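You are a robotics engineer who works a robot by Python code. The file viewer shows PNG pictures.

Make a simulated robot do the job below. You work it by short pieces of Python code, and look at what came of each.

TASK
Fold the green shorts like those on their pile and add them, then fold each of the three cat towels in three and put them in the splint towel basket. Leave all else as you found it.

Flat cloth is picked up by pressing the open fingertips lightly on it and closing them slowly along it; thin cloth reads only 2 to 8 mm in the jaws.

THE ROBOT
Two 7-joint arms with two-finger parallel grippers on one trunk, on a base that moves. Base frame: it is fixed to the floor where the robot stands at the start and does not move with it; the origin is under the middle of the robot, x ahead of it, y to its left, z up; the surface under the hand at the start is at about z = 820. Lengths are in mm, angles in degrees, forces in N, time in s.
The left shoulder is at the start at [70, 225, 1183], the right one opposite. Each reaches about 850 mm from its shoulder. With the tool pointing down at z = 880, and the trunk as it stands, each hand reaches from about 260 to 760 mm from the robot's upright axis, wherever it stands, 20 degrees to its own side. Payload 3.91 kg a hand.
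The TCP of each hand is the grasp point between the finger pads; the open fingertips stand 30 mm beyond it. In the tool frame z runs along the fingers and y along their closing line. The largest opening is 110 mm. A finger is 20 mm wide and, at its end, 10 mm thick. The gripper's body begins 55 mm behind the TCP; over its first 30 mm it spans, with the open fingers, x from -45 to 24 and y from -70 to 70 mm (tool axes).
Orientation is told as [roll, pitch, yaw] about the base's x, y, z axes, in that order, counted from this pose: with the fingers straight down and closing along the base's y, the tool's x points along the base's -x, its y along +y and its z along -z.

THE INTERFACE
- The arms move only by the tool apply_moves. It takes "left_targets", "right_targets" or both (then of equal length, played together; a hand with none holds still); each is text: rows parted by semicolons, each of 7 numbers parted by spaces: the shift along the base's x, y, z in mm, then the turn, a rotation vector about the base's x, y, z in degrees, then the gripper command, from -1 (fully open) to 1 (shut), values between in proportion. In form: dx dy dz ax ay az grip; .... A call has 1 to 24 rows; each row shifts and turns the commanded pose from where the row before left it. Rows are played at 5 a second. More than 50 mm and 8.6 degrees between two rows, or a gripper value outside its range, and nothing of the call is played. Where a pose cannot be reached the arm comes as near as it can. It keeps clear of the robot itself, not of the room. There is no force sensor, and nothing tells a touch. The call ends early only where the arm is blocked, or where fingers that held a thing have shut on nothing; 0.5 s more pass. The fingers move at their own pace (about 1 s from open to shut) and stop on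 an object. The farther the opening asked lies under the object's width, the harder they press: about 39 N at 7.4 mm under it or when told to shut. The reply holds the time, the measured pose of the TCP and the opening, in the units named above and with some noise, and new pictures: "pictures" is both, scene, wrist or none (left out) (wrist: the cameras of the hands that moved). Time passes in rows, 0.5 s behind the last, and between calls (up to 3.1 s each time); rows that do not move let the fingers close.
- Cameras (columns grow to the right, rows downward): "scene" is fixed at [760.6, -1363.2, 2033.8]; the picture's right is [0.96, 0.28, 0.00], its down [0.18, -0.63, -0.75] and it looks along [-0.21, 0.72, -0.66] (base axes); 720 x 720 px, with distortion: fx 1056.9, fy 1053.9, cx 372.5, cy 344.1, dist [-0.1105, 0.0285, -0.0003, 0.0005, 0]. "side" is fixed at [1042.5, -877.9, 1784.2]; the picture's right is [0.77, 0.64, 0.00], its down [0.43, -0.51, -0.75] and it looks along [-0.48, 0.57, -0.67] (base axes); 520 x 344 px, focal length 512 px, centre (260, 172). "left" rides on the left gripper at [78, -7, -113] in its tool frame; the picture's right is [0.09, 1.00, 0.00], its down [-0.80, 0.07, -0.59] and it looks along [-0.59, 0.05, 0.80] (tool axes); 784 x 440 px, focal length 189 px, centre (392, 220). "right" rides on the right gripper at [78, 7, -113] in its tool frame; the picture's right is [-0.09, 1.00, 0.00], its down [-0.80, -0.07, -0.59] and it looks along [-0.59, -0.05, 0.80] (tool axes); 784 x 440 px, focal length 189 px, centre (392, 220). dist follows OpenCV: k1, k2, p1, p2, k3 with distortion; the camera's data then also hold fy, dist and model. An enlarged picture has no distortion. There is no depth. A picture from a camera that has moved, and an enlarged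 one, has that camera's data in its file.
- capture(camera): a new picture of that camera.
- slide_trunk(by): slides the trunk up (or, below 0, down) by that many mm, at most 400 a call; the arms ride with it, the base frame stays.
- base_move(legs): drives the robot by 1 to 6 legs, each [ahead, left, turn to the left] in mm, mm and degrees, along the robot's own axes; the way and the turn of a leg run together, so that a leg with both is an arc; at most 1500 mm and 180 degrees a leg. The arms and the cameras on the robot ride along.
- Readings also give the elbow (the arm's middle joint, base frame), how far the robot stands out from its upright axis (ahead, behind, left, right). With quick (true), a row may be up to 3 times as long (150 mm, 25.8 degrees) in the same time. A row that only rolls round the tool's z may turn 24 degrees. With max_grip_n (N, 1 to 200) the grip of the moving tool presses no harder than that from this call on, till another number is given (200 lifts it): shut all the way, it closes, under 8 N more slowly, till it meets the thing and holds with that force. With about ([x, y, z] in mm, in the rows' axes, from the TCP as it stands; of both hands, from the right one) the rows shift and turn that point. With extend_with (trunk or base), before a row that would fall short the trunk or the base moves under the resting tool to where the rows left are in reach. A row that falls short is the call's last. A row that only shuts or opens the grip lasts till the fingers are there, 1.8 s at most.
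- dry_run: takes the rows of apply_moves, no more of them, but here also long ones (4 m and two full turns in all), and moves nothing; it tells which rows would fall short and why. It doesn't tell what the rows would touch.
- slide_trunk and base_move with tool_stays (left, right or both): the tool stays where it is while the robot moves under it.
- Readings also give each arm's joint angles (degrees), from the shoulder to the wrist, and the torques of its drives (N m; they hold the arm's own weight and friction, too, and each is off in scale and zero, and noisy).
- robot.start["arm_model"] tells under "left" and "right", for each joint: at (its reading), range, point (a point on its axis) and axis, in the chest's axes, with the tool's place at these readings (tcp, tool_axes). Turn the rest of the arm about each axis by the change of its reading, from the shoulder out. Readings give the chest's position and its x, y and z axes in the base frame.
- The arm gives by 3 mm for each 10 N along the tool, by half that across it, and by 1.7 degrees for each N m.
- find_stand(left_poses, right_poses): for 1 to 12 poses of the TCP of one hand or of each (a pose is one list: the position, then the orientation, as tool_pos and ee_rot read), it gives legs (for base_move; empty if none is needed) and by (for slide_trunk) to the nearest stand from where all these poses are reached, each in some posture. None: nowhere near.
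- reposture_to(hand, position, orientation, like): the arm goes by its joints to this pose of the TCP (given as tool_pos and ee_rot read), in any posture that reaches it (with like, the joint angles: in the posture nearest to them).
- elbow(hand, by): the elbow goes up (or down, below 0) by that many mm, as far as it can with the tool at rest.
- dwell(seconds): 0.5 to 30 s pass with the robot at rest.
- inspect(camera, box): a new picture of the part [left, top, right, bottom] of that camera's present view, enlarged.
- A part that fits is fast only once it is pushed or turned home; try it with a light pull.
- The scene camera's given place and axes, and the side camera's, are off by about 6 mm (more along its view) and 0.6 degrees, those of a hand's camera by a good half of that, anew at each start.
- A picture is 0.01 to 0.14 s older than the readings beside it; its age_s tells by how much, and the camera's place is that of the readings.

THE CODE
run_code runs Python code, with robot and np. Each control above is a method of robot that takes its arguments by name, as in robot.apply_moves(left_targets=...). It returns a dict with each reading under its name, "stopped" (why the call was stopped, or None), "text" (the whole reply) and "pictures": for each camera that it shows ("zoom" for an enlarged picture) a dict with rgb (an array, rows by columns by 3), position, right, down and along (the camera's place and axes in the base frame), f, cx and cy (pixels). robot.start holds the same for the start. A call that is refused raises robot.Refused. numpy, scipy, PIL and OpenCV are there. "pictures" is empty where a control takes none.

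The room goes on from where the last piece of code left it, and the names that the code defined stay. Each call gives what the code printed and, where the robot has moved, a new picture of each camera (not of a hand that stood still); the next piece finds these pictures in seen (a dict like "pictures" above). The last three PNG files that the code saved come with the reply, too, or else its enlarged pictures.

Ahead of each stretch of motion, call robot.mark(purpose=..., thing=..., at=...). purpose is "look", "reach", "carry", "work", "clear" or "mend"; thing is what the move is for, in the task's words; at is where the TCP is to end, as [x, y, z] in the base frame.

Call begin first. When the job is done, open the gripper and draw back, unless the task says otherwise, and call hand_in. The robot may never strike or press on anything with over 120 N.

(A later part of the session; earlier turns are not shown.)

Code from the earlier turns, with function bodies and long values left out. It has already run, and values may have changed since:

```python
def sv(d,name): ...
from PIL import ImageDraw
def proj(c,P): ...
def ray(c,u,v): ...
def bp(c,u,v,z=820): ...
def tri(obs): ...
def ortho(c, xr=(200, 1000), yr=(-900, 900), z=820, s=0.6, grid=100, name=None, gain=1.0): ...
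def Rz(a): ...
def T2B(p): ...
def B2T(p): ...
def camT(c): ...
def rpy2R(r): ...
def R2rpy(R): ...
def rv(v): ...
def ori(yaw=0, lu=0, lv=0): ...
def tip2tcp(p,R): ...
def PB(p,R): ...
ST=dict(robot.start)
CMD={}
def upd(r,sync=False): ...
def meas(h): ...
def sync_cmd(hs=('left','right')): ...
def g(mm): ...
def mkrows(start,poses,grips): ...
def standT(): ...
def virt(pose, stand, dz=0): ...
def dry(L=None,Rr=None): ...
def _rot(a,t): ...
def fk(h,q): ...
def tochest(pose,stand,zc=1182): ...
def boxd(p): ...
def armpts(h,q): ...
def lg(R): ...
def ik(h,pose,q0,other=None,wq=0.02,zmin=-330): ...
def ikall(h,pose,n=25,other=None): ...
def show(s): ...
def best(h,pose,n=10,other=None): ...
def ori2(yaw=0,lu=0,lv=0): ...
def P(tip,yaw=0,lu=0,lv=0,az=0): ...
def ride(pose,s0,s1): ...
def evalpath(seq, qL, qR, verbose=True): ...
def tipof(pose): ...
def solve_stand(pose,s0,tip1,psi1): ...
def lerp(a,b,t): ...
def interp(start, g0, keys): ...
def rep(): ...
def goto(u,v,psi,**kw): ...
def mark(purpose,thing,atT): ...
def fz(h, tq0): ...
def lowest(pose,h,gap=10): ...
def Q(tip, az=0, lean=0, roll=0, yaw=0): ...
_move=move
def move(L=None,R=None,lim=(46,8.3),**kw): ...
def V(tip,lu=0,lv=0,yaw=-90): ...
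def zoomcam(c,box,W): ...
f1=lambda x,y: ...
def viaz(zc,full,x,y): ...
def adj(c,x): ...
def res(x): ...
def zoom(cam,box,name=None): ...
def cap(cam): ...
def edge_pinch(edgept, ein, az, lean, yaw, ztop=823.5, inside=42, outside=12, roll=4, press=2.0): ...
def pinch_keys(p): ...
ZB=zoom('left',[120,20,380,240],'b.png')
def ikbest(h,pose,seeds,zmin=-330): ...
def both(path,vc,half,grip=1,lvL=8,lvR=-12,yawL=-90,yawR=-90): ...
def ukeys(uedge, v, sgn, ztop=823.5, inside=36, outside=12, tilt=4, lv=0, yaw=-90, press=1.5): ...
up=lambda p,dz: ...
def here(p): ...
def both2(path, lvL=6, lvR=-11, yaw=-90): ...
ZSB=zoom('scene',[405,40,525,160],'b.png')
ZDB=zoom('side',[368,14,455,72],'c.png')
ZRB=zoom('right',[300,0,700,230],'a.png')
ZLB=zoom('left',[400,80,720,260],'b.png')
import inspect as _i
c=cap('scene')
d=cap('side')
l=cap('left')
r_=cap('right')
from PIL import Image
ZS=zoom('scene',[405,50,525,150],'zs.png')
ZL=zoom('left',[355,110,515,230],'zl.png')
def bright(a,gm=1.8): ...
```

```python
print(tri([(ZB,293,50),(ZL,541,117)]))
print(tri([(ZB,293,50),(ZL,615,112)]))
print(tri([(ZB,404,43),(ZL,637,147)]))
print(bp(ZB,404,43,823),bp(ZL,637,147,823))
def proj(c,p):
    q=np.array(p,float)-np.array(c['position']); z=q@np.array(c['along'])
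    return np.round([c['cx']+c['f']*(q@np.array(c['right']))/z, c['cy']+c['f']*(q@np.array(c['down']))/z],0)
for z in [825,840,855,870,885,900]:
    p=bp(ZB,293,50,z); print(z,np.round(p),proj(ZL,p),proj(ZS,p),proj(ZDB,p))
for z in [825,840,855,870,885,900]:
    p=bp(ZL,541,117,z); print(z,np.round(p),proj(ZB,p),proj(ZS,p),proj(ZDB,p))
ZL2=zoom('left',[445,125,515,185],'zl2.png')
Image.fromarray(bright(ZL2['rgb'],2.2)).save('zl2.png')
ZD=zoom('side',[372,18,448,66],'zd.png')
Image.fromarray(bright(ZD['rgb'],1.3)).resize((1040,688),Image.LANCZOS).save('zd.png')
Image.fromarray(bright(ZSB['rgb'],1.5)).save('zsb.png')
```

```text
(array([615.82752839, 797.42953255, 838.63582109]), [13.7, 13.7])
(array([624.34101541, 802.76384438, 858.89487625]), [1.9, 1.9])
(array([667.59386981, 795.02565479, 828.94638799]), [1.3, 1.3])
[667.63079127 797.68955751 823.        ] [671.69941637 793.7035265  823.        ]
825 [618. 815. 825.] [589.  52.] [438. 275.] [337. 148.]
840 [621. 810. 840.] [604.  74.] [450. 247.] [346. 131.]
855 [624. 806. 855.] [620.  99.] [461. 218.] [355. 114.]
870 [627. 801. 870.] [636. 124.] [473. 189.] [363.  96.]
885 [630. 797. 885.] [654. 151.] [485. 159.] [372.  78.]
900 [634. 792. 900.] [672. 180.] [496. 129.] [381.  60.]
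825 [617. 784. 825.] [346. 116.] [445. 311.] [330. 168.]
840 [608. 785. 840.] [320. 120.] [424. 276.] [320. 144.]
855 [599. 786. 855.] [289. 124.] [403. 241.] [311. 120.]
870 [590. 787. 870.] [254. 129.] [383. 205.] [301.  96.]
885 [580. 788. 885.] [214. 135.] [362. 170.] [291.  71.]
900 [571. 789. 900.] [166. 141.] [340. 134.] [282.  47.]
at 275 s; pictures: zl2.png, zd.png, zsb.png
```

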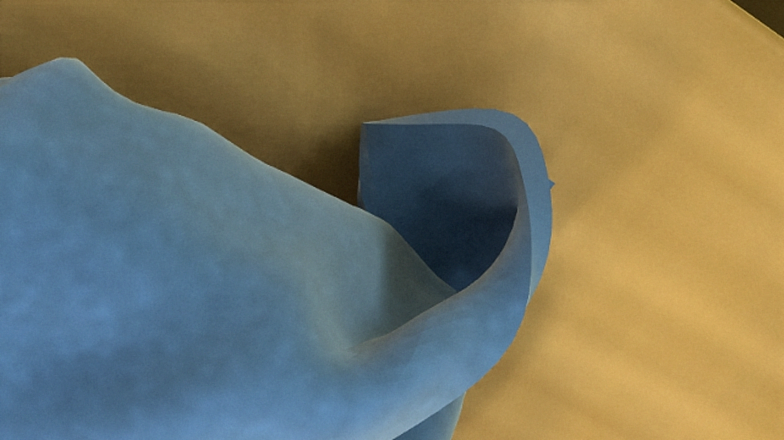

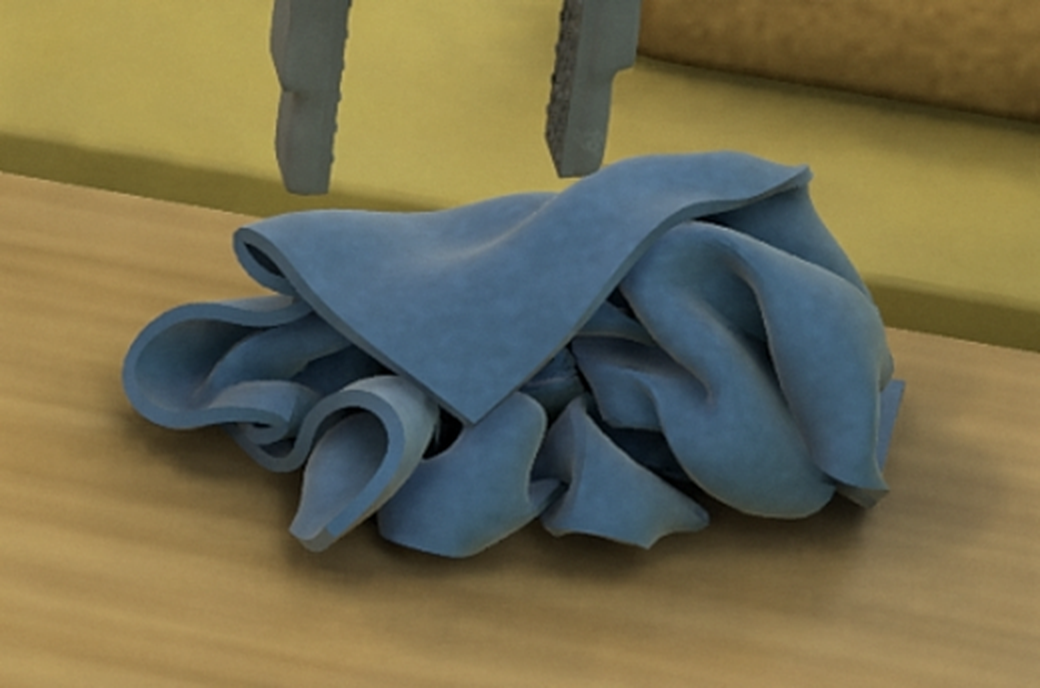

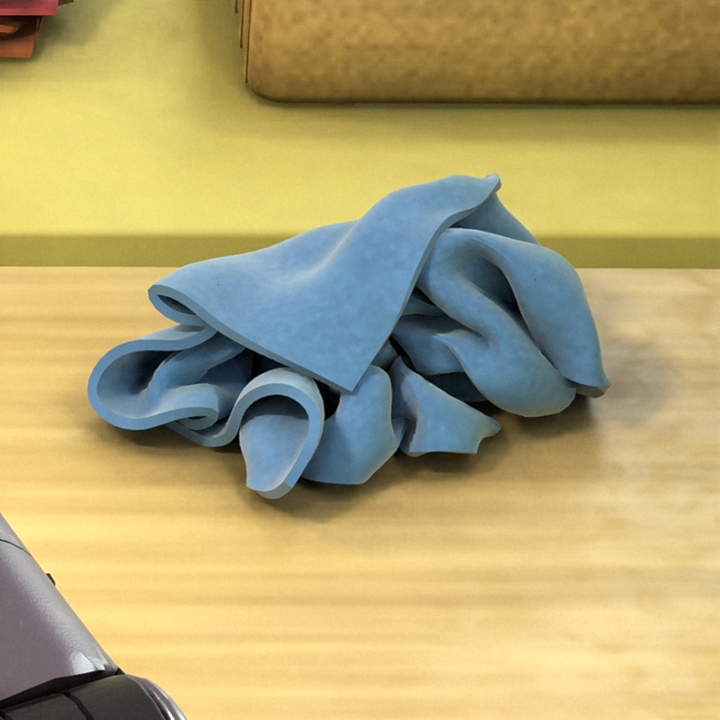

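```python
ZR=zoom('right',[370,0,500,73],'zr.png')
Image.fromarray(bright(ZR['rgb'],1.4)).save('zr.png')
ZS2=zoom('scene',[435,85,495,135],'zs2.png')
Image.fromarray(bright(ZS2['rgb'],1.5)).save('zs2.png')
ZD2=zoom('side',[388,34,430,62],'zd2.png')
Image.fromarray(bright(ZD2['rgb'],1.4)).resize((1040,688),Image.LANCZOS).save('zd2.png')
print(ZR['rgb'].shape,ZS2['rgb'].shape,ZD2['rgb'].shape)
```

```text
(440, 784, 3) (720, 720, 3) (344, 520, 3)
at 275 s; pictures: zr.png, zs2.png, zd2.png
```

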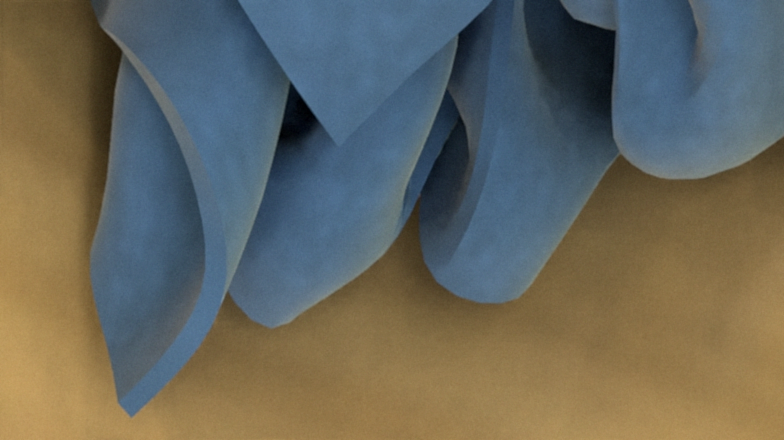

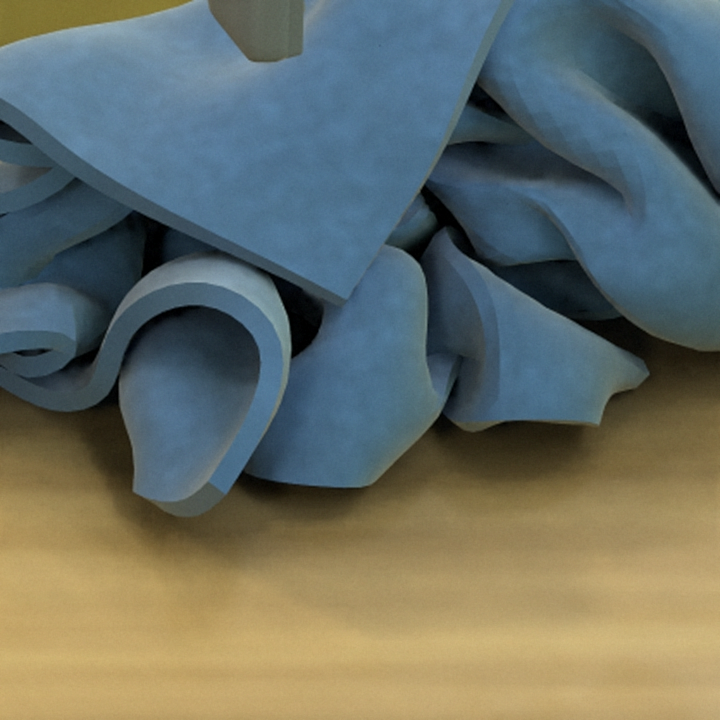

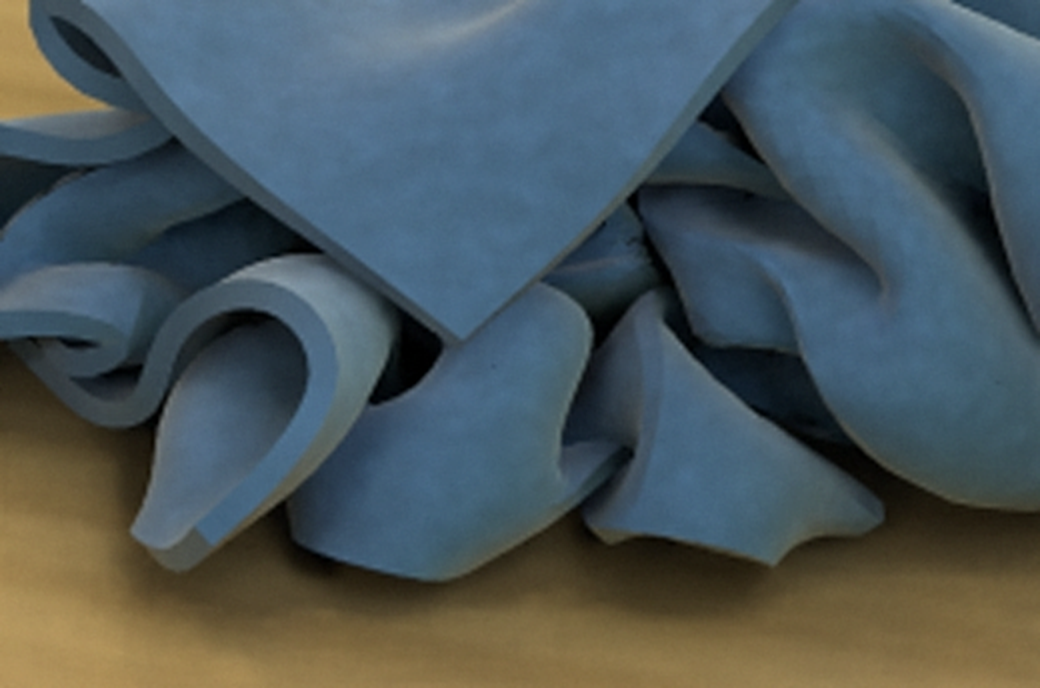

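```python
def pr(n,x): print(n,np.round(x[0],1),x[1])
pr('T1',tri([(ZR,338,148),(ZS2,345,302),(ZD2,229,170),(ZB,421,350)]))
pr('T1 r/s',tri([(ZR,338,148),(ZS2,345,302)]))
pr('T1 r/b',tri([(ZR,338,148),(ZB,421,350)]))
pr('pleat top s/d',tri([(ZS2,405,250),(ZD2,283,146)]))
pr('pleat2 top s/d',tri([(ZS2,443,230),(ZD2,327,146)]))
pr('curl top s/d',tri([(ZS2,205,283),(ZD2,127,140)]))
pr('pleat front',tri([(ZS2,368,487),(ZD2,222,290),(ZR,272,327)]))
pr('T2',tri([(ZS2,190,515),(ZD2,89,285),(ZR,132,416)]))
# edge lines via plane intersection
def ray(c,x,y):
    v=np.array(c['along'])+np.array(c['right'])*(x-c['cx'])/c['f']+np.array(c['down'])*(y-c['cy'])/c['f']; return v/np.linalg.norm(v)
def plane(c,a,b):
    n=np.cross(ray(c,*a),ray(c,*b)); return n/np.linalg.norm(n)
for nm,obs in [('short',[(ZR,(338,148),(490,3)),(ZS2,(345,302),(425,178)),(ZB,(421,350),(398,290))]),('long',[(ZR,(338,148),(240,0)),(ZS2,(345,302),(140,195)),(ZB,(421,350),(330,372))])]:
    N=np.array([plane(*o) for o in obs]); w=np.linalg.svd(N); print(nm,np.round(w[2][-1],2),np.round(w[1],3))
```

```text
T1 [566.7 664.1 853.8] [0.6, 2.2, 3.6, 5.5]
T1 r/s [567.8 665.3 852.2] [1.0, 1.0]
T1 r/b [564.6 664.2 859.9] [1.8, 1.8]
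pleat top s/d [582.1 686.5 851.6] [0.4, 0.4]
pleat2 top s/d [592.7 716.5 839.4] [0.8, 0.8]
curl top s/d [539.9 649.4 864. ] [0.8, 0.8]
pleat front [572.4 644.8 822.5] [1.5, 4.2, 5.5]
T2 [539.4 619.3 830.7] [2.6, 1.0, 1.8]
short [0.53 0.62 0.59] [1.702 0.318 0.033]
long [ 0.88 -0.37 -0.29] [1.494 0.875 0.03 ]
at 275 s; pictures: none, as the robot has not moved
```

```python
import inspect as _i
Y=zoom('scene',[310,0,560,90],'y.png')
O=ortho(ZB,(580,720),(700,840),823,5,20,'o.png',1.8)
print(robot.start['arm_model']['right'])
```

```text
{'at': [160.99, 7.2, -135.21, 120.32, -27.56, 47.22, -158.86], 'range': [[-66.0, 170.0], [-23.0, 147.0], [-147.0, 147.0], [2.0, 144.0], [-84.0, 84.0], [-115.0, 115.0], [-172.0, 172.0]], 'point': [[66.4, -157.2, 0.1], [66.4, -227.2, 0.0], [95.3, -238.6, 84.5], [176.6, -251.3, 278.7], [315.3, -56.1, 122.9], [366.9, -36.1, 72.2], [367.1, -36.0, 17.2]], 'axis': [[0.0, -1.0, -0.0018], [0.9464, 0.0006, -0.3229], [0.3204, -0.1271, 0.9387], [-0.638, 0.7035, 0.313], [0.63, 0.2433, 0.7375], [-0.3608, 0.9326, 0.0006], [0.0047, 0.0025, -1.0]], 'slides': [False, False, False, False, False, False, False], 'tcp': [367.8, -35.7, -117.8], 'tool_axes': [[-1.0, -0.0002, -0.0047], [-0.0002, 1.0, 0.0025], [0.0047, 0.0025, -1.0]]}
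at 275 s; pictures: y.png
```

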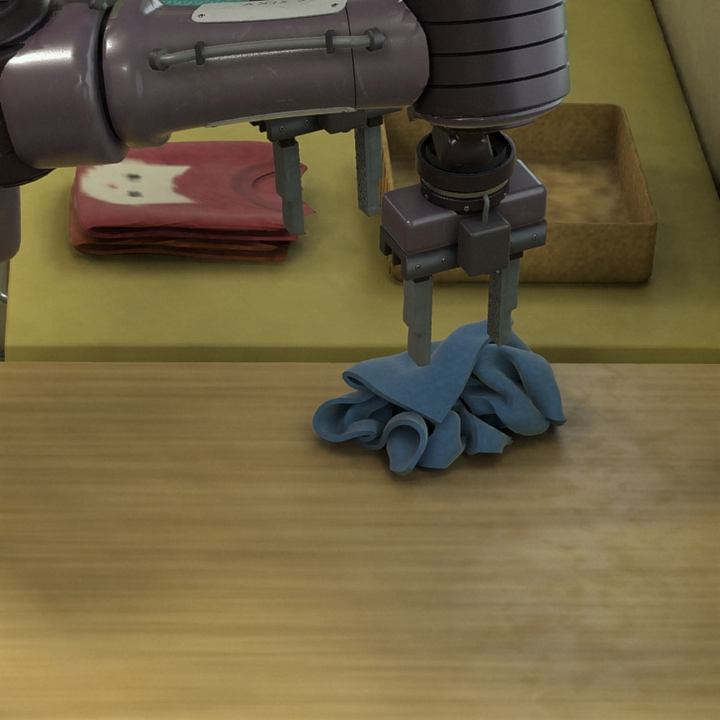

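```python
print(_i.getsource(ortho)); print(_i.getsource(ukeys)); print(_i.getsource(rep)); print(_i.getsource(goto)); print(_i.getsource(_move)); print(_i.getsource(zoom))
for pt in [(404,43),(375,63),(430,78),(470,140),(515,200),(412,86)]: print(pt,np.round(bp(ZB,*pt,824),1))
# table end from the left camera
for pt in [(650,0),(784,97)]: print(np.round(bp(ZL,*pt,820),1))
```

```text
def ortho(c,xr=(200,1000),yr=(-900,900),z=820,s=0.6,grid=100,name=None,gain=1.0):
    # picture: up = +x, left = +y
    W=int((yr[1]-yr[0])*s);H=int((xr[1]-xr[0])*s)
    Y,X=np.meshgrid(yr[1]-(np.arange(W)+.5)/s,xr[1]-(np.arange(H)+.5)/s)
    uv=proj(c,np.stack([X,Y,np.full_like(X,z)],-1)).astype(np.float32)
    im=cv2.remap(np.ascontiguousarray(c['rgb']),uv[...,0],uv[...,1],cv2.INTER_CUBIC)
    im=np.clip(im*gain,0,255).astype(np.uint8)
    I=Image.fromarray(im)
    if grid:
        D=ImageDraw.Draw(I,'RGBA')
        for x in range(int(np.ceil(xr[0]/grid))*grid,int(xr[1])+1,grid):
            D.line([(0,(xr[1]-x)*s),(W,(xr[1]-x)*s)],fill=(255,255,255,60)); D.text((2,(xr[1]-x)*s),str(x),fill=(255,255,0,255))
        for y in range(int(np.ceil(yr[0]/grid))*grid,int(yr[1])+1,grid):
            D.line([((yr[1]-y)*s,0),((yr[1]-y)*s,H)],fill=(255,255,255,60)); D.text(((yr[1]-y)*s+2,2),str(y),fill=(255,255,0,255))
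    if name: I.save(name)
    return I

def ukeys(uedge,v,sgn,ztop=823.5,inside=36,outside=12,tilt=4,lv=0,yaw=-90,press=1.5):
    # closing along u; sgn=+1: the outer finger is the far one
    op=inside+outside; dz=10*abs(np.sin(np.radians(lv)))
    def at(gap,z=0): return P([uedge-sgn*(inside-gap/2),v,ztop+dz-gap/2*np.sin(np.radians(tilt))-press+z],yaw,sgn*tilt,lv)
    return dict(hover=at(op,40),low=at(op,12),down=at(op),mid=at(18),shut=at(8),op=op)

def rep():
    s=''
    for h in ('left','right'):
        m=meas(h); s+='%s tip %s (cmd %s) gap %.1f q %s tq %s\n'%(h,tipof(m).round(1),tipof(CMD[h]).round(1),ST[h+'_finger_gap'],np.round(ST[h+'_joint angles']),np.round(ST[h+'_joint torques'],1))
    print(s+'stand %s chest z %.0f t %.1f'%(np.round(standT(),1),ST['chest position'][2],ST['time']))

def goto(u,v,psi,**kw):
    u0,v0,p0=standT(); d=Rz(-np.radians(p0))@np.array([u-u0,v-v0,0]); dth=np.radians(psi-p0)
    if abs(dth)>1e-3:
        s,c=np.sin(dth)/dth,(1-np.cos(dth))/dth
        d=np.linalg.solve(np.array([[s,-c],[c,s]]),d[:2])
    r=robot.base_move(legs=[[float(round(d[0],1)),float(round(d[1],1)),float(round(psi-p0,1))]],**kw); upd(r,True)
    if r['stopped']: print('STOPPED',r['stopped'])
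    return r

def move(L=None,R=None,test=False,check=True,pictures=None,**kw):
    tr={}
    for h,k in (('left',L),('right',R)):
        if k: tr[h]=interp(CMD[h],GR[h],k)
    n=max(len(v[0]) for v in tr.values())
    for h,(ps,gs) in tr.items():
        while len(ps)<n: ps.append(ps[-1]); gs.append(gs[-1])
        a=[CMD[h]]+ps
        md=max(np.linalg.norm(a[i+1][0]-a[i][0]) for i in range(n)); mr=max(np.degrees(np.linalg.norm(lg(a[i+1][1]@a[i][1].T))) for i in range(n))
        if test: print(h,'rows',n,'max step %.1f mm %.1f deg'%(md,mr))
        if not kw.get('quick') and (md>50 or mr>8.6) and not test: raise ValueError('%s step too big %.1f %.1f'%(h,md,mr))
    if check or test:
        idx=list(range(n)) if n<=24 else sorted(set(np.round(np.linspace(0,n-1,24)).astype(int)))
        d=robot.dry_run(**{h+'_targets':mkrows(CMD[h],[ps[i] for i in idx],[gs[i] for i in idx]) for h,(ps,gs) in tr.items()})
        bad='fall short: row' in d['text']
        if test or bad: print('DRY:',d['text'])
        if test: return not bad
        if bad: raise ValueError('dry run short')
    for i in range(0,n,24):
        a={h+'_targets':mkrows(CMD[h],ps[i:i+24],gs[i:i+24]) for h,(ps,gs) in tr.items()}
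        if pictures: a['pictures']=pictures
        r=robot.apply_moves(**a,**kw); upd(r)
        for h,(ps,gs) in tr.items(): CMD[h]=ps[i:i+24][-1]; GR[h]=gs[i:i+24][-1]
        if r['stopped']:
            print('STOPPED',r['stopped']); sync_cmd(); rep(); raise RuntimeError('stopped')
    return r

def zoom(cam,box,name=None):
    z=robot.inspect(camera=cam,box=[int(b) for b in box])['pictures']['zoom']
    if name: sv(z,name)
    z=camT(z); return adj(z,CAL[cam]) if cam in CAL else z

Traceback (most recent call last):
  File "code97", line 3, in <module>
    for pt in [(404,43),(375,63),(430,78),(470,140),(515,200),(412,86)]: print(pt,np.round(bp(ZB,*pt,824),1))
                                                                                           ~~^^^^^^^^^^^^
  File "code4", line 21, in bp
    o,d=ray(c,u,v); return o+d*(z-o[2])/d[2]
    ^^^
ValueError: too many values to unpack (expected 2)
at 275 s; pictures: none, as the robot has not moved
```

```python
import linecache
src=''.join(linecache.getlines('code4'))
exec(src[src.index('def proj'):src.index('def bp')])
import types,dis
mine={'c','d','l','r_','Y','O','f','n','p','z','w','N','i','src','nm','obs','pt','plane','pr','bright','ZS','ZL','ZR','ZD','ZL2','ZS2','ZD2'}
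def gl(code):
    s={x.argval for x in dis.get_instructions(code) if x.opname=='LOAD_GLOBAL'}
    for k in code.co_consts:
        if isinstance(k,types.CodeType): s|=gl(k)
    return s
for k_,v_ in list(globals().items()):
    if isinstance(v_,types.FunctionType) and v_.__code__.co_filename.startswith('code'):
        u_=gl(v_.__code__)&mine
        if u_: print(k_,u_)
for pt in [(404,43),(375,63),(430,78),(470,140),(515,200),(412,86)]: print(pt,np.round(bp(ZB,*pt,824),1))
for pt in [(650,0),(784,97)]: print(np.round(bp(ZL,*pt,820),1))
ortho(ZB,(580,720),(700,840),824,5,20,'o.png',1.8)
```

```text
res {'obs'}
(404, 43) [667.7 797.5 824. ]
(375, 63) [648.1 796.5 824. ]
(430, 78) [668.9 780.7 824. ]
(470, 140) [668.1 748.2 824. ]
(515, 200) [670.8 709.  824. ]
(412, 86) [657.6 781.6 824. ]
[629.9 841.2 820. ]
[721.2 840.9 820. ]
at 275 s; pictures: o.png
```

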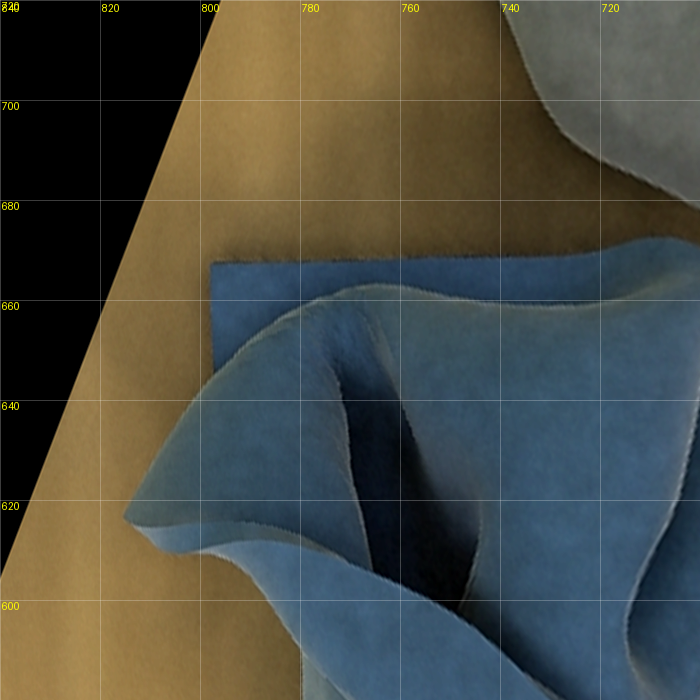

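```python
def curve3(camA,ptsA,camB,ptsB,zs=np.arange(830,910,.5)):
    B=np.array(ptsB,float); out=[]
    for a in ptsA:
        best=None
        for zz in zs:
            q=bp(camA,*a,zz); x=proj(camB,q)
            dd=min(np.linalg.norm(x-(B[i]+np.clip((x-B[i])@(B[i+1]-B[i])/((B[i+1]-B[i])**2).sum(),0,1)*(B[i+1]-B[i]))) for i in range(len(B)-1))
            if best is None or dd<best[0]: best=(dd,q)
        out.append(best[1]); print(a,np.round(best[1],1),round(best[0],1))
    return out
shortS=[(345,302),(385,243),(425,178),(470,85),(505,0)]
longS=[(345,298),(250,250),(150,200),(70,148),(0,98)]
print('short ZB/ZS2'); curve3(ZB,[(421,350),(412,322),(398,290),(383,255),(376,220)],ZS2,shortS)
print('short ZR/ZS2'); curve3(ZR,[(338,148),(400,85),(455,35),(490,3)],ZS2,shortS)
print('long ZB/ZS2'); curve3(ZB,[(421,350),(380,360),(330,372),(280,377)],ZS2,longS)
print('long ZR/ZS2'); curve3(ZR,[(338,148),(290,82),(240,0)],ZS2,longS)
```

```text
short ZB/ZS2
(421, 350) [561.8 664.8 856.5] 39.2
(412, 322) [567.  680.7 845.5] 19.0
(398, 290) [571.4 700.  834. ] 6.5
(383, 255) [579.3 720.7 830.5] 0.2
(376, 220) [600.4 736.2 860.5] 11.2
short ZR/ZS2
(338, 148) [566.8 665.3 852. ] 10.8
(400, 85) [574.5 675.6 855. ] 0.2
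(455, 35) [580.5 682.  861.5] 0.4
(490, 3) [584.  685.6 866. ] 0.1
long ZB/ZS2
(421, 350) [562.  664.9 857. ] 0.3
(380, 360) [541.4 674.1 864. ] 0.8
(330, 372) [519.1 684.4 872.5] 0.9
(280, 377) [502.3 696.6 879.5] 0.8
long ZR/ZS2
(338, 148) [566.4 664.4 855. ] 0.3
(290, 82) [554.4 668.4 859.5] 0.3
(240, 0) [542.3 673.8 863.5] 0.2
at 275 s; pictures: none, as the robot has not moved
```

```python
def slope_pinch(T,s,l,along=19,inside=38,outside=12,press=5,roll=6):
    s=np.array(s,float); s/=np.linalg.norm(s); l=np.array(l,float); l-=s*(l@s); l/=np.linalg.norm(l); n=np.cross(s,l)
    r=np.radians(roll); zt=-n*np.cos(r)+l*np.sin(r); xt=s; yt=np.cross(zt,xt); R=np.stack([xt,yt,zt],1); op=inside+outside
    def at(gap,h=0):
        tip=np.array(T,float)+s*along+l*(inside-gap/2)+n*(h-press-gap/2*np.sin(r)); return tip2tcp(tip,R),R
    return dict(hover=at(op,50),low=at(op,16),down=at(op),mid=at(18),shut=at(8),op=op,n=n)
pk=slope_pinch([567,665,853.5],[.57,.67,.46],[-.885,.345,.31])
print({k:np.round(tipof(v),1) for k,v in pk.items() if isinstance(v,tuple)}, lowest(pk['down'],'right',50))
sF=(95,175,0); s0=standT()
HR=P([640,59,1335],-90,-45,-15); WL=P([600,340,1130],-90,-15,45)
WL0=ride(WL,sF,s0); HR0=ride(HR,sF,s0); print(tipof(WL0).round(),tipof(HR0).round())
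qL=np.array(ST['left_joint angles']); qR=np.array(ST['right_joint angles']); zc=ST['chest position'][2]
seq=[(lerp(CMD['left'],WL0,t),lerp(CMD['right'],pk['hover'],t),s0,zc) for t in (.33,.66,1)]+[(WL0,pk['shut'],s0,zc)]+[(WL0,lerp(up(pk['shut'],60),HR0,t),s0,zc) for t in (0,.33,.66,1)]
evalpath(seq,qL,qR)
move([(WL0,g(70),8)],[(pk['hover'],g(pk['op']),8)],test=True)
```

```text
{'hover': array([569.4, 658.4, 901.2]), 'low': array([567.7, 678.5, 873.9]), 'down': array([566.9, 688. , 861.1]), 'mid': array([553.9, 694.1, 868.4]), 'shut': array([549.9, 695.9, 870.7])} {'body': np.float64(873.0), 'tips': np.float64(840.0), 'cam': np.float64(969.0), 'wrist': np.float64(944.0), 'umax': np.float64(667.0)}
[ 494.  785. 1130.] [ 633.  538. 1335.]
L [ 108.   51. -109.  112.  -62.    9.   65.] err 0.0 mar 22 clr 232 elbow [263. 443.  58.] 
   R [  94.   35. -106.   99.  -60.    7.  -99.] err 0.0 mar 24 clr 237 elbow [ 322. -385.   13.] | apart 126
L [ 108.   64. -106.  113.  -55.   16.   60.] err 0.0 mar 29 clr 249 elbow [212. 483.  43.] 
   R [  84.   35. -102.   91.  -50.    9.  -88.] err 0.0 mar 34 clr 241 elbow [ 322. -382.  -32.] | apart 163
L [ 107.   73. -104.  112.  -46.   26.   57.] err 0.0 mar 32 clr 268 elbow [168. 505.  27.] 
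   R [ 72.  33. -96.  84. -38.   8. -78.] err 0.0 mar 46 clr 233 elbow [ 316. -372.  -85.] | apart 205
L [ 107.   73. -104.  112.  -46.   26.   57.] err 0.0 mar 32 clr 268 elbow [168. 505.  27.] 
   R [ 68.  25. -97.  78. -35.   6. -78.] err 0.0 mar 48 clr 214 elbow [ 326. -336. -105.] | apart 192
L [ 107.   73. -104.  112.  -46.   26.   57.] err 0.0 mar 32 clr 268 elbow [168. 505.  27.] 
   R [ 74.  28. -94.  85. -40.   5. -73.] err 0.0 mar 44 clr 227 elbow [ 329. -351.  -78.] | apart 153
L [ 107.   73. -104.  112.  -46.   26.   57.] err 0.0 mar 32 clr 268 elbow [168. 505.  27.] 
   R [ 93.  36. -92. 103. -57.  -3. -75.] err 0.0 mar 27 clr 232 elbow [ 320. -388.   11.] | apart 149
L [ 107.   73. -104.  112.  -46.   26.   57.] err 0.0 mar 32 clr 268 elbow [168. 505.  27.] 
   R [118.  40. -98. 112. -66.   0. -82.] err 0.0 mar 18 clr 195 elbow [ 280. -406.  112.] | apart 212
L [ 107.   73. -104.  112.  -46.   26.   57.] err 0.0 mar 32 clr 268 elbow [168. 505.  27.] 
   R [ 146.   43. -108.  113.  -67.    6.  -99.] err 0.0 mar 17 clr 154 elbow [ 202. -419.  188.] | apart 309
left rows 8 max step 17.7 mm 5.4 deg
right rows 8 max step 21.1 mm 8.1 deg
DRY: every row is in reach
at 275 s; pictures: scene, side
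```

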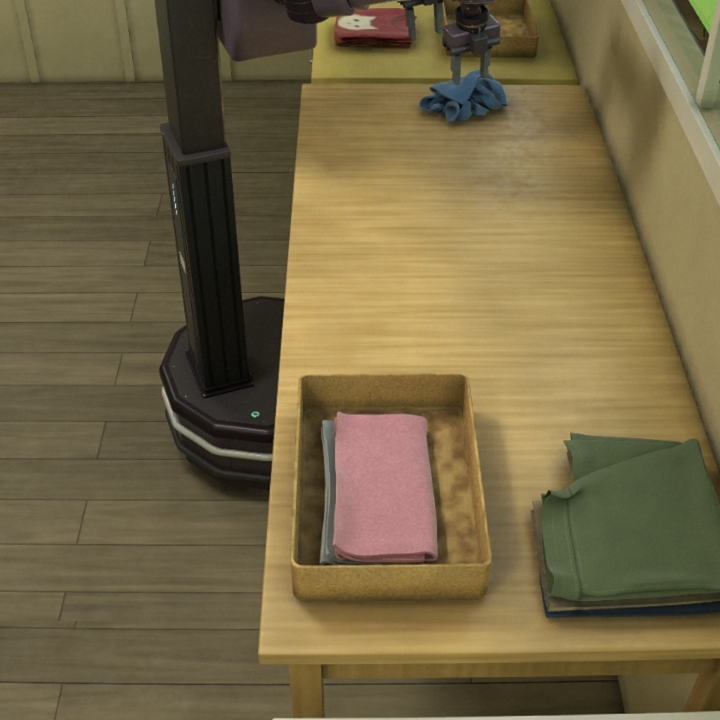

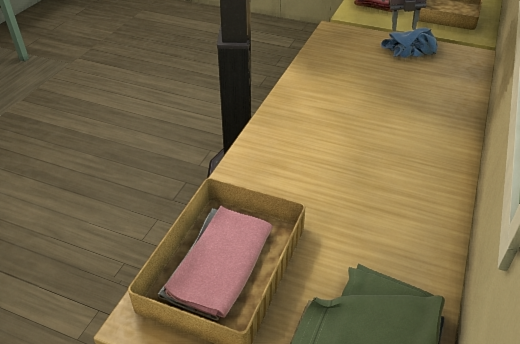

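```python
mark('reach','blue cat towel',tipof(pk['shut']))
move([(WL0,g(70),8)],[(pk['hover'],g(pk['op']),8)])
rep()
ZR3=zoom('right',[292,110,492,260],'zr3.png')
Image.fromarray(bright(ZR3['rgb'],1.5)).save('zr3.png')
ZL3=zoom('left',[250,200,550,440],'zl3.png')
```

```text
left tip [ 492.7  785.  1130.9] (cmd [ 493.7  785.1 1130. ]) gap 71.0 q [ 105.   75. -100.  114.  -48.   26.   57.] tq [11.3 -3.   9.6 -1.3  1.4  0.3  0.2]
right tip [568.9 659.6 900.9] (cmd [569.4 658.4 901.2]) gap 50.8 q [ 72.  33. -96.  85. -38.   8. -77.] tq [18.7 -0.3  7.8  2.   1.4  0.4 -0. ]
stand [ 83.5 447.3  21.4] chest z 1303 t 278.5
at 279 s; pictures: scene, right, left, side, zr3.png, zl3.png
```

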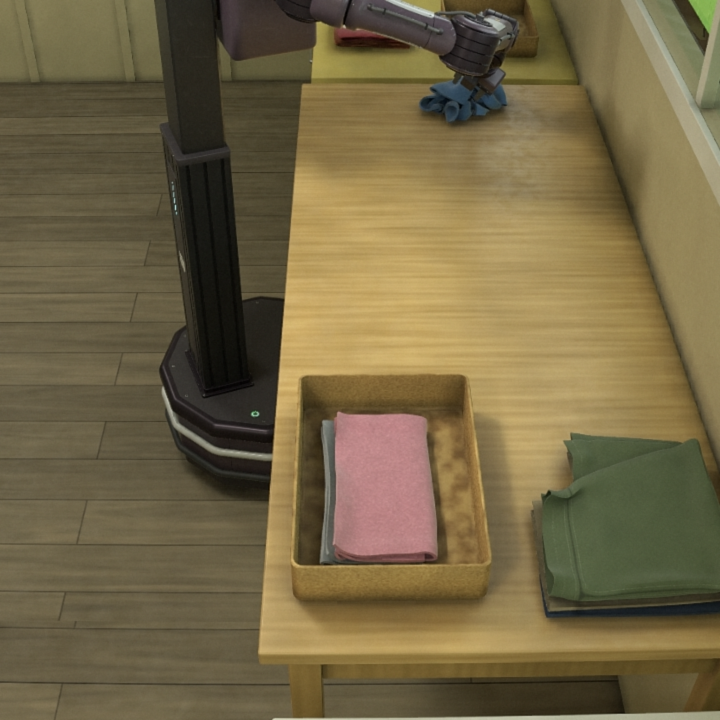

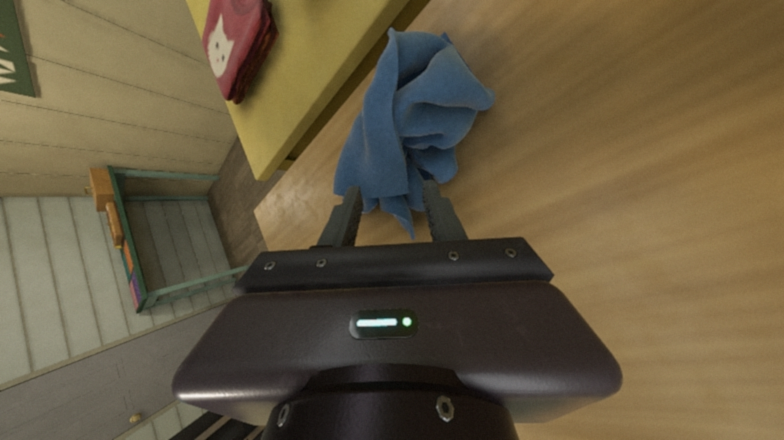

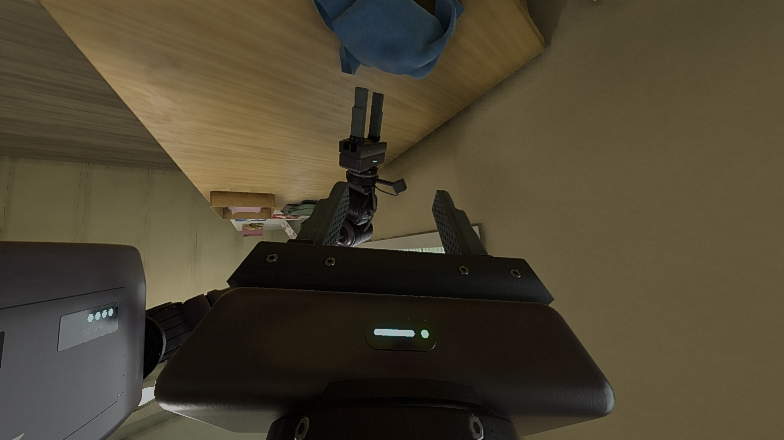

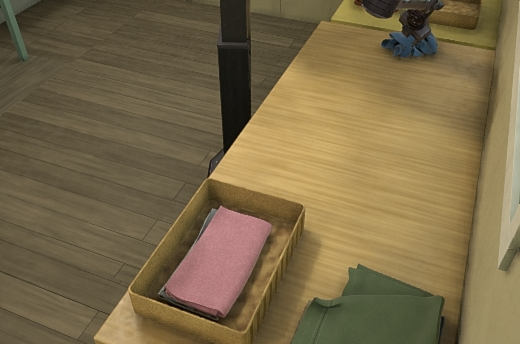

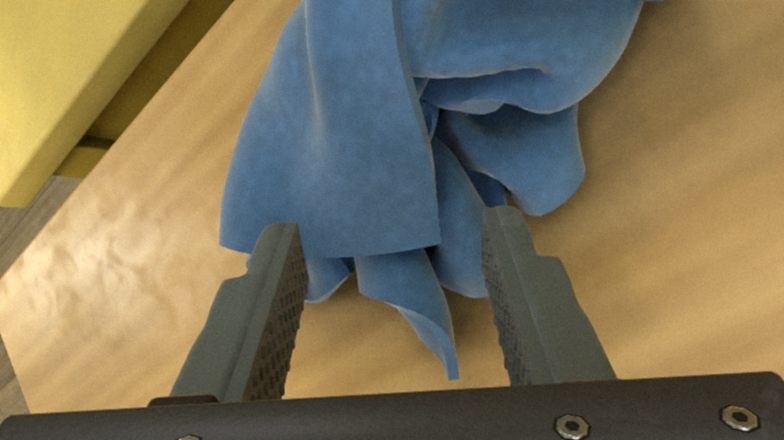

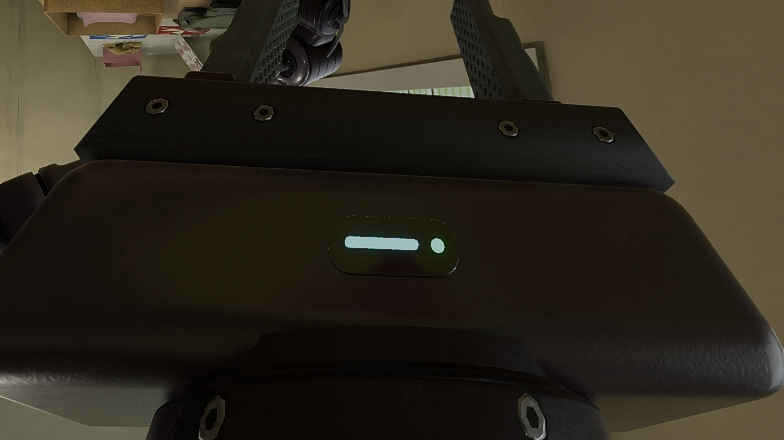

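```python
pr('T1',tri([(ZR3,441,244),(ZR,338,148),(ZS2,345,302)]))
pr('T1 rr',tri([(ZR3,441,244),(ZR,338,148)]))
pr('T1 r3/s',tri([(ZR3,441,244),(ZS2,345,302)]))
print('short'); curve3(ZR3,[(441,244),(437,200),(432,150),(418,95)],ZR,[(338,148),(400,85),(455,35),(490,3),(560,-60)])
print('long'); curve3(ZR3,[(441,244),(400,251),(350,257),(300,256),(222,243)],ZS2,longS+[(-60,50)])
def ovl(c,pose,gap,img=None,col=(255,255,0)):
    I=img or Image.fromarray(bright(c['rgb'],1.5)); D=ImageDraw.Draw(I); p_,R_=pose
    for sg in (-1,1):
        W=p_+np.array([[x,sg*(gap/2+y),30] for x,y in((-10,0),(10,0),(10,10),(-10,10),(-10,0))])@R_.T
        D.line([tuple(x) for x in proj(c,W)],fill=col,width=2)
    return I
I=ovl(ZR3,pk['down'],50); I=ovl(ZR3,pk['shut'],6,I,(255,0,0)); I.save('ov.png')
I=ovl(ZS2,pk['down'],50); I=ovl(ZS2,pk['shut'],6,I,(255,0,0)); I.save('ov2.png')
```

```text
T1 [566.8 664.1 854. ] [1.6, 0.6, 2.1]
T1 rr [566.2 663.7 856.9] [0.1, 0.1]
T1 r3/s [567.  663.5 854.3] [1.8, 1.8]
short
(441, 244) [566.3 663.6 857. ] 1.2
(437, 200) [575.6 675.3 865.5] 0.2
(432, 150) [585.9 686.2 877. ] 0.0
(418, 95) [592.6 699.7 885. ] 115.3
long
(441, 244) [565.7 663.9 855.5] 0.3
(400, 251) [552.1 668.9 860.5] 0.3
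(350, 257) [535.1 676.  866.5] 1.2
(300, 256) [518.8 685.8 872.5] 0.8
(222, 243) [494.4 705.6 882.5] 1.4
at 279 s; pictures: ov.png, ov2.png
```

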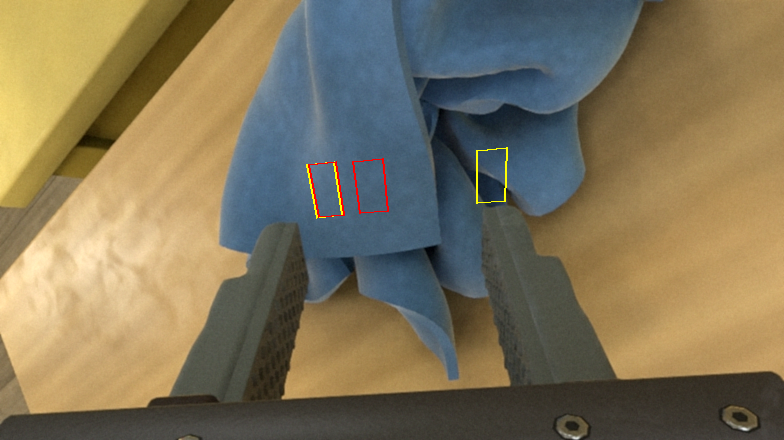

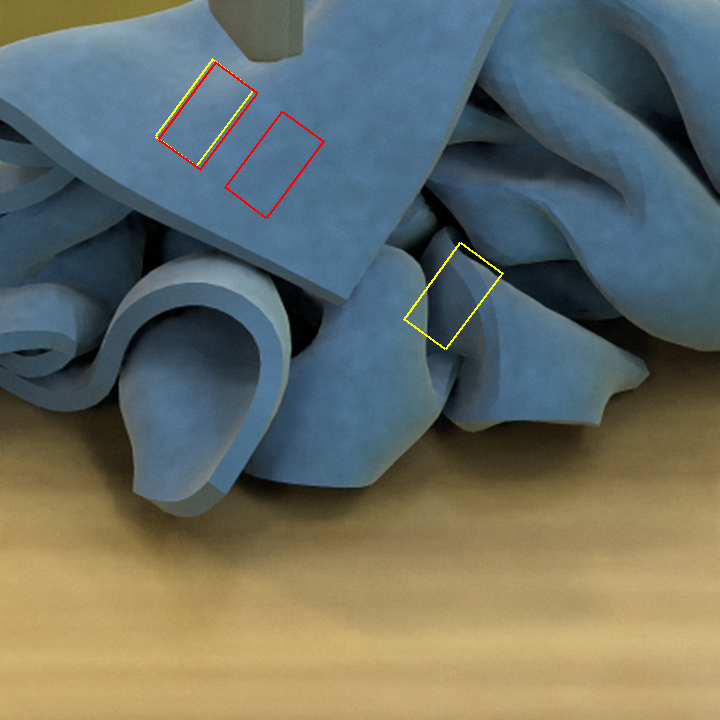

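```python
pk=slope_pinch([566.6,664,854],[.56,.66,.49],[-.885,.345,.32],along=18,inside=38,outside=12,press=5,roll=6)
move(None,[(pk['low'],g(50),2),(pk['down'],g(50),2)])
rep()
ZR4=zoom('right',[322,130,462,230],'zr4.png')
Image.fromarray(bright(ZR4['rgb'],1.5)).save('zr4.png')
ZD4=zoom('side',[378,22,440,63]); Image.fromarray(bright(ZD4['rgb'],1.5)).resize((1040,688),Image.LANCZOS).save('zd4.png')
```

```text
left tip [ 492.7  784.8 1130.9] (cmd [ 493.7  785.1 1130. ]) gap 71.0 q [ 105.   75. -100.  114.  -48.   26.   57.] tq [11.3 -2.5  9.5 -1.1  1.5  0.3  0.2]
right tip [563.4 685.9 862.3] (cmd [565.7 686.1 861.8]) gap 50.8 q [ 68.  27. -98.  78. -32.   7. -81.] tq [19.   0.1  7.6  2.1  1.2  0.3  0. ]
stand [ 83.5 447.3  21.4] chest z 1303 t 280.4
at 280 s; pictures: scene, right, side, zr4.png, zd4.png
```

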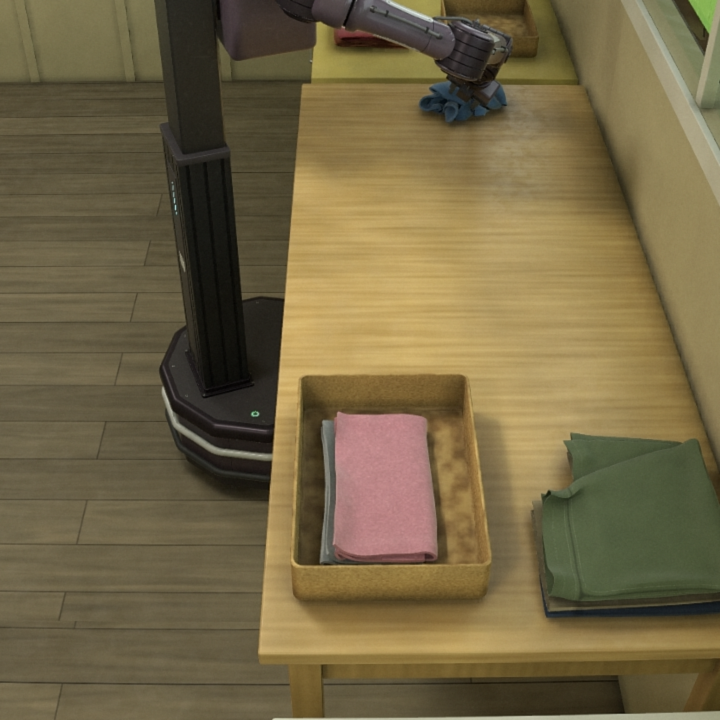

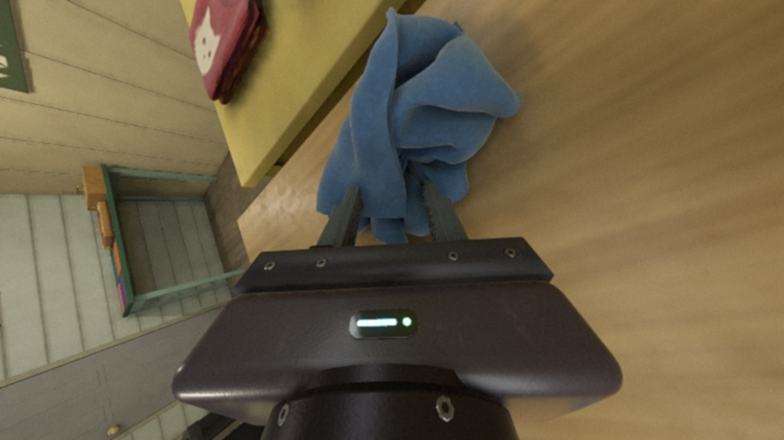

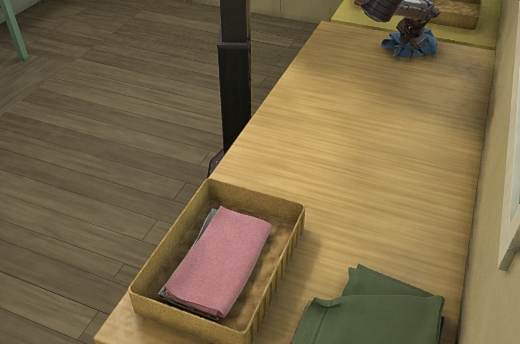

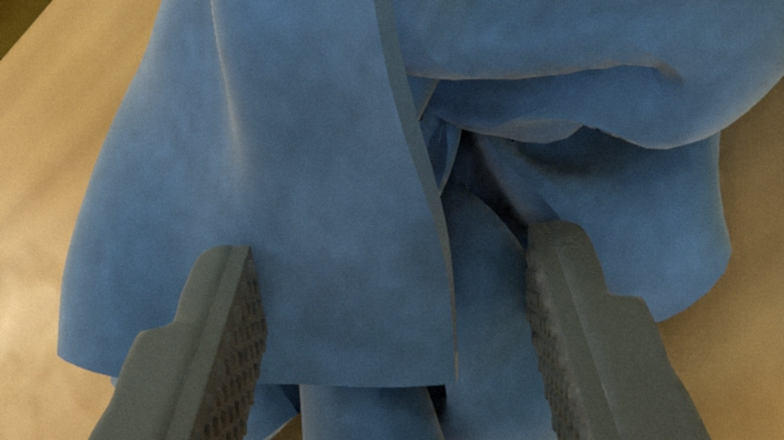

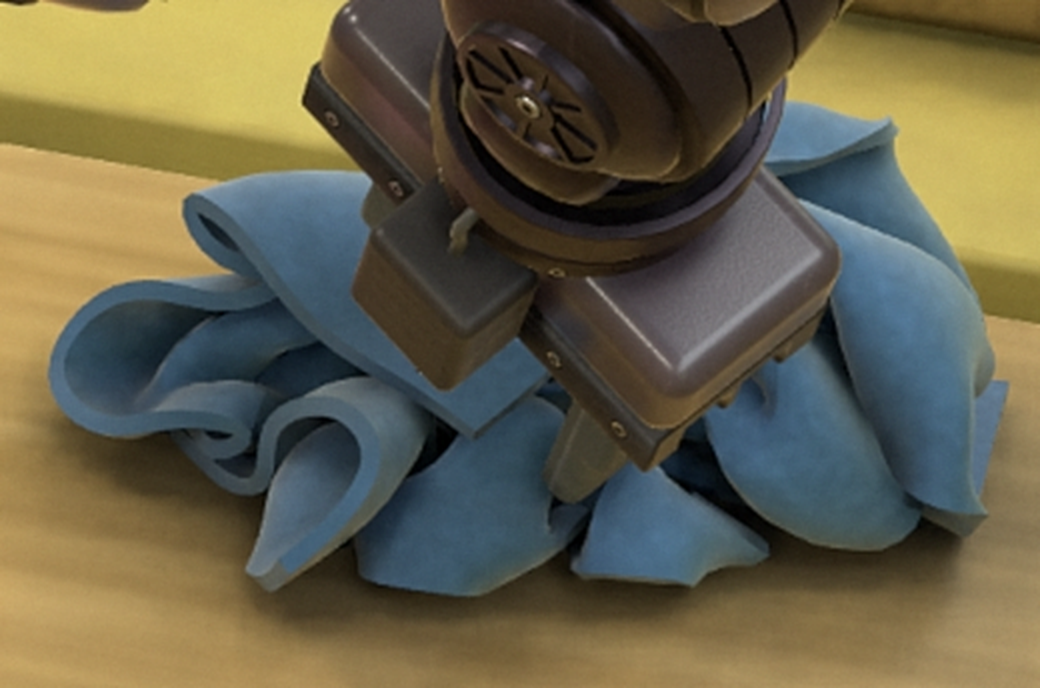

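```python
move(None,[(pk['mid'],g(18),5),(pk['shut'],1,2),(pk['shut'],1,2)])
rep()
ZR4=zoom('right',[322,130,462,230],'zr4.png')
Image.fromarray(bright(ZR4['rgb'],1.5)).save('zr4.png')
ZD4=zoom('side',[378,22,440,63]); Image.fromarray(bright(ZD4['rgb'],1.5)).resize((1040,688),Image.LANCZOS).save('zd4.png')
```

```text
left tip [ 492.7  784.8 1130.9] (cmd [ 493.7  785.1 1130. ]) gap 71.0 q [ 105.   75. -100.  114.  -48.   26.   57.] tq [11.  -2.6  9.6 -1.4  1.5  0.2  0.1]
right tip [546.8 693.8 871.8] (cmd [548.4 693.6 871.4]) gap 5.5 q [ 68.  27. -97.  81. -33.   4. -79.] tq [18.8 -1.1  7.8  2.   1.2  0.4  0. ]
stand [ 83.5 447.3  21.4] chest z 1303 t 282.3
at 283 s; pictures: scene, right, side, zr4.png, zd4.png
```

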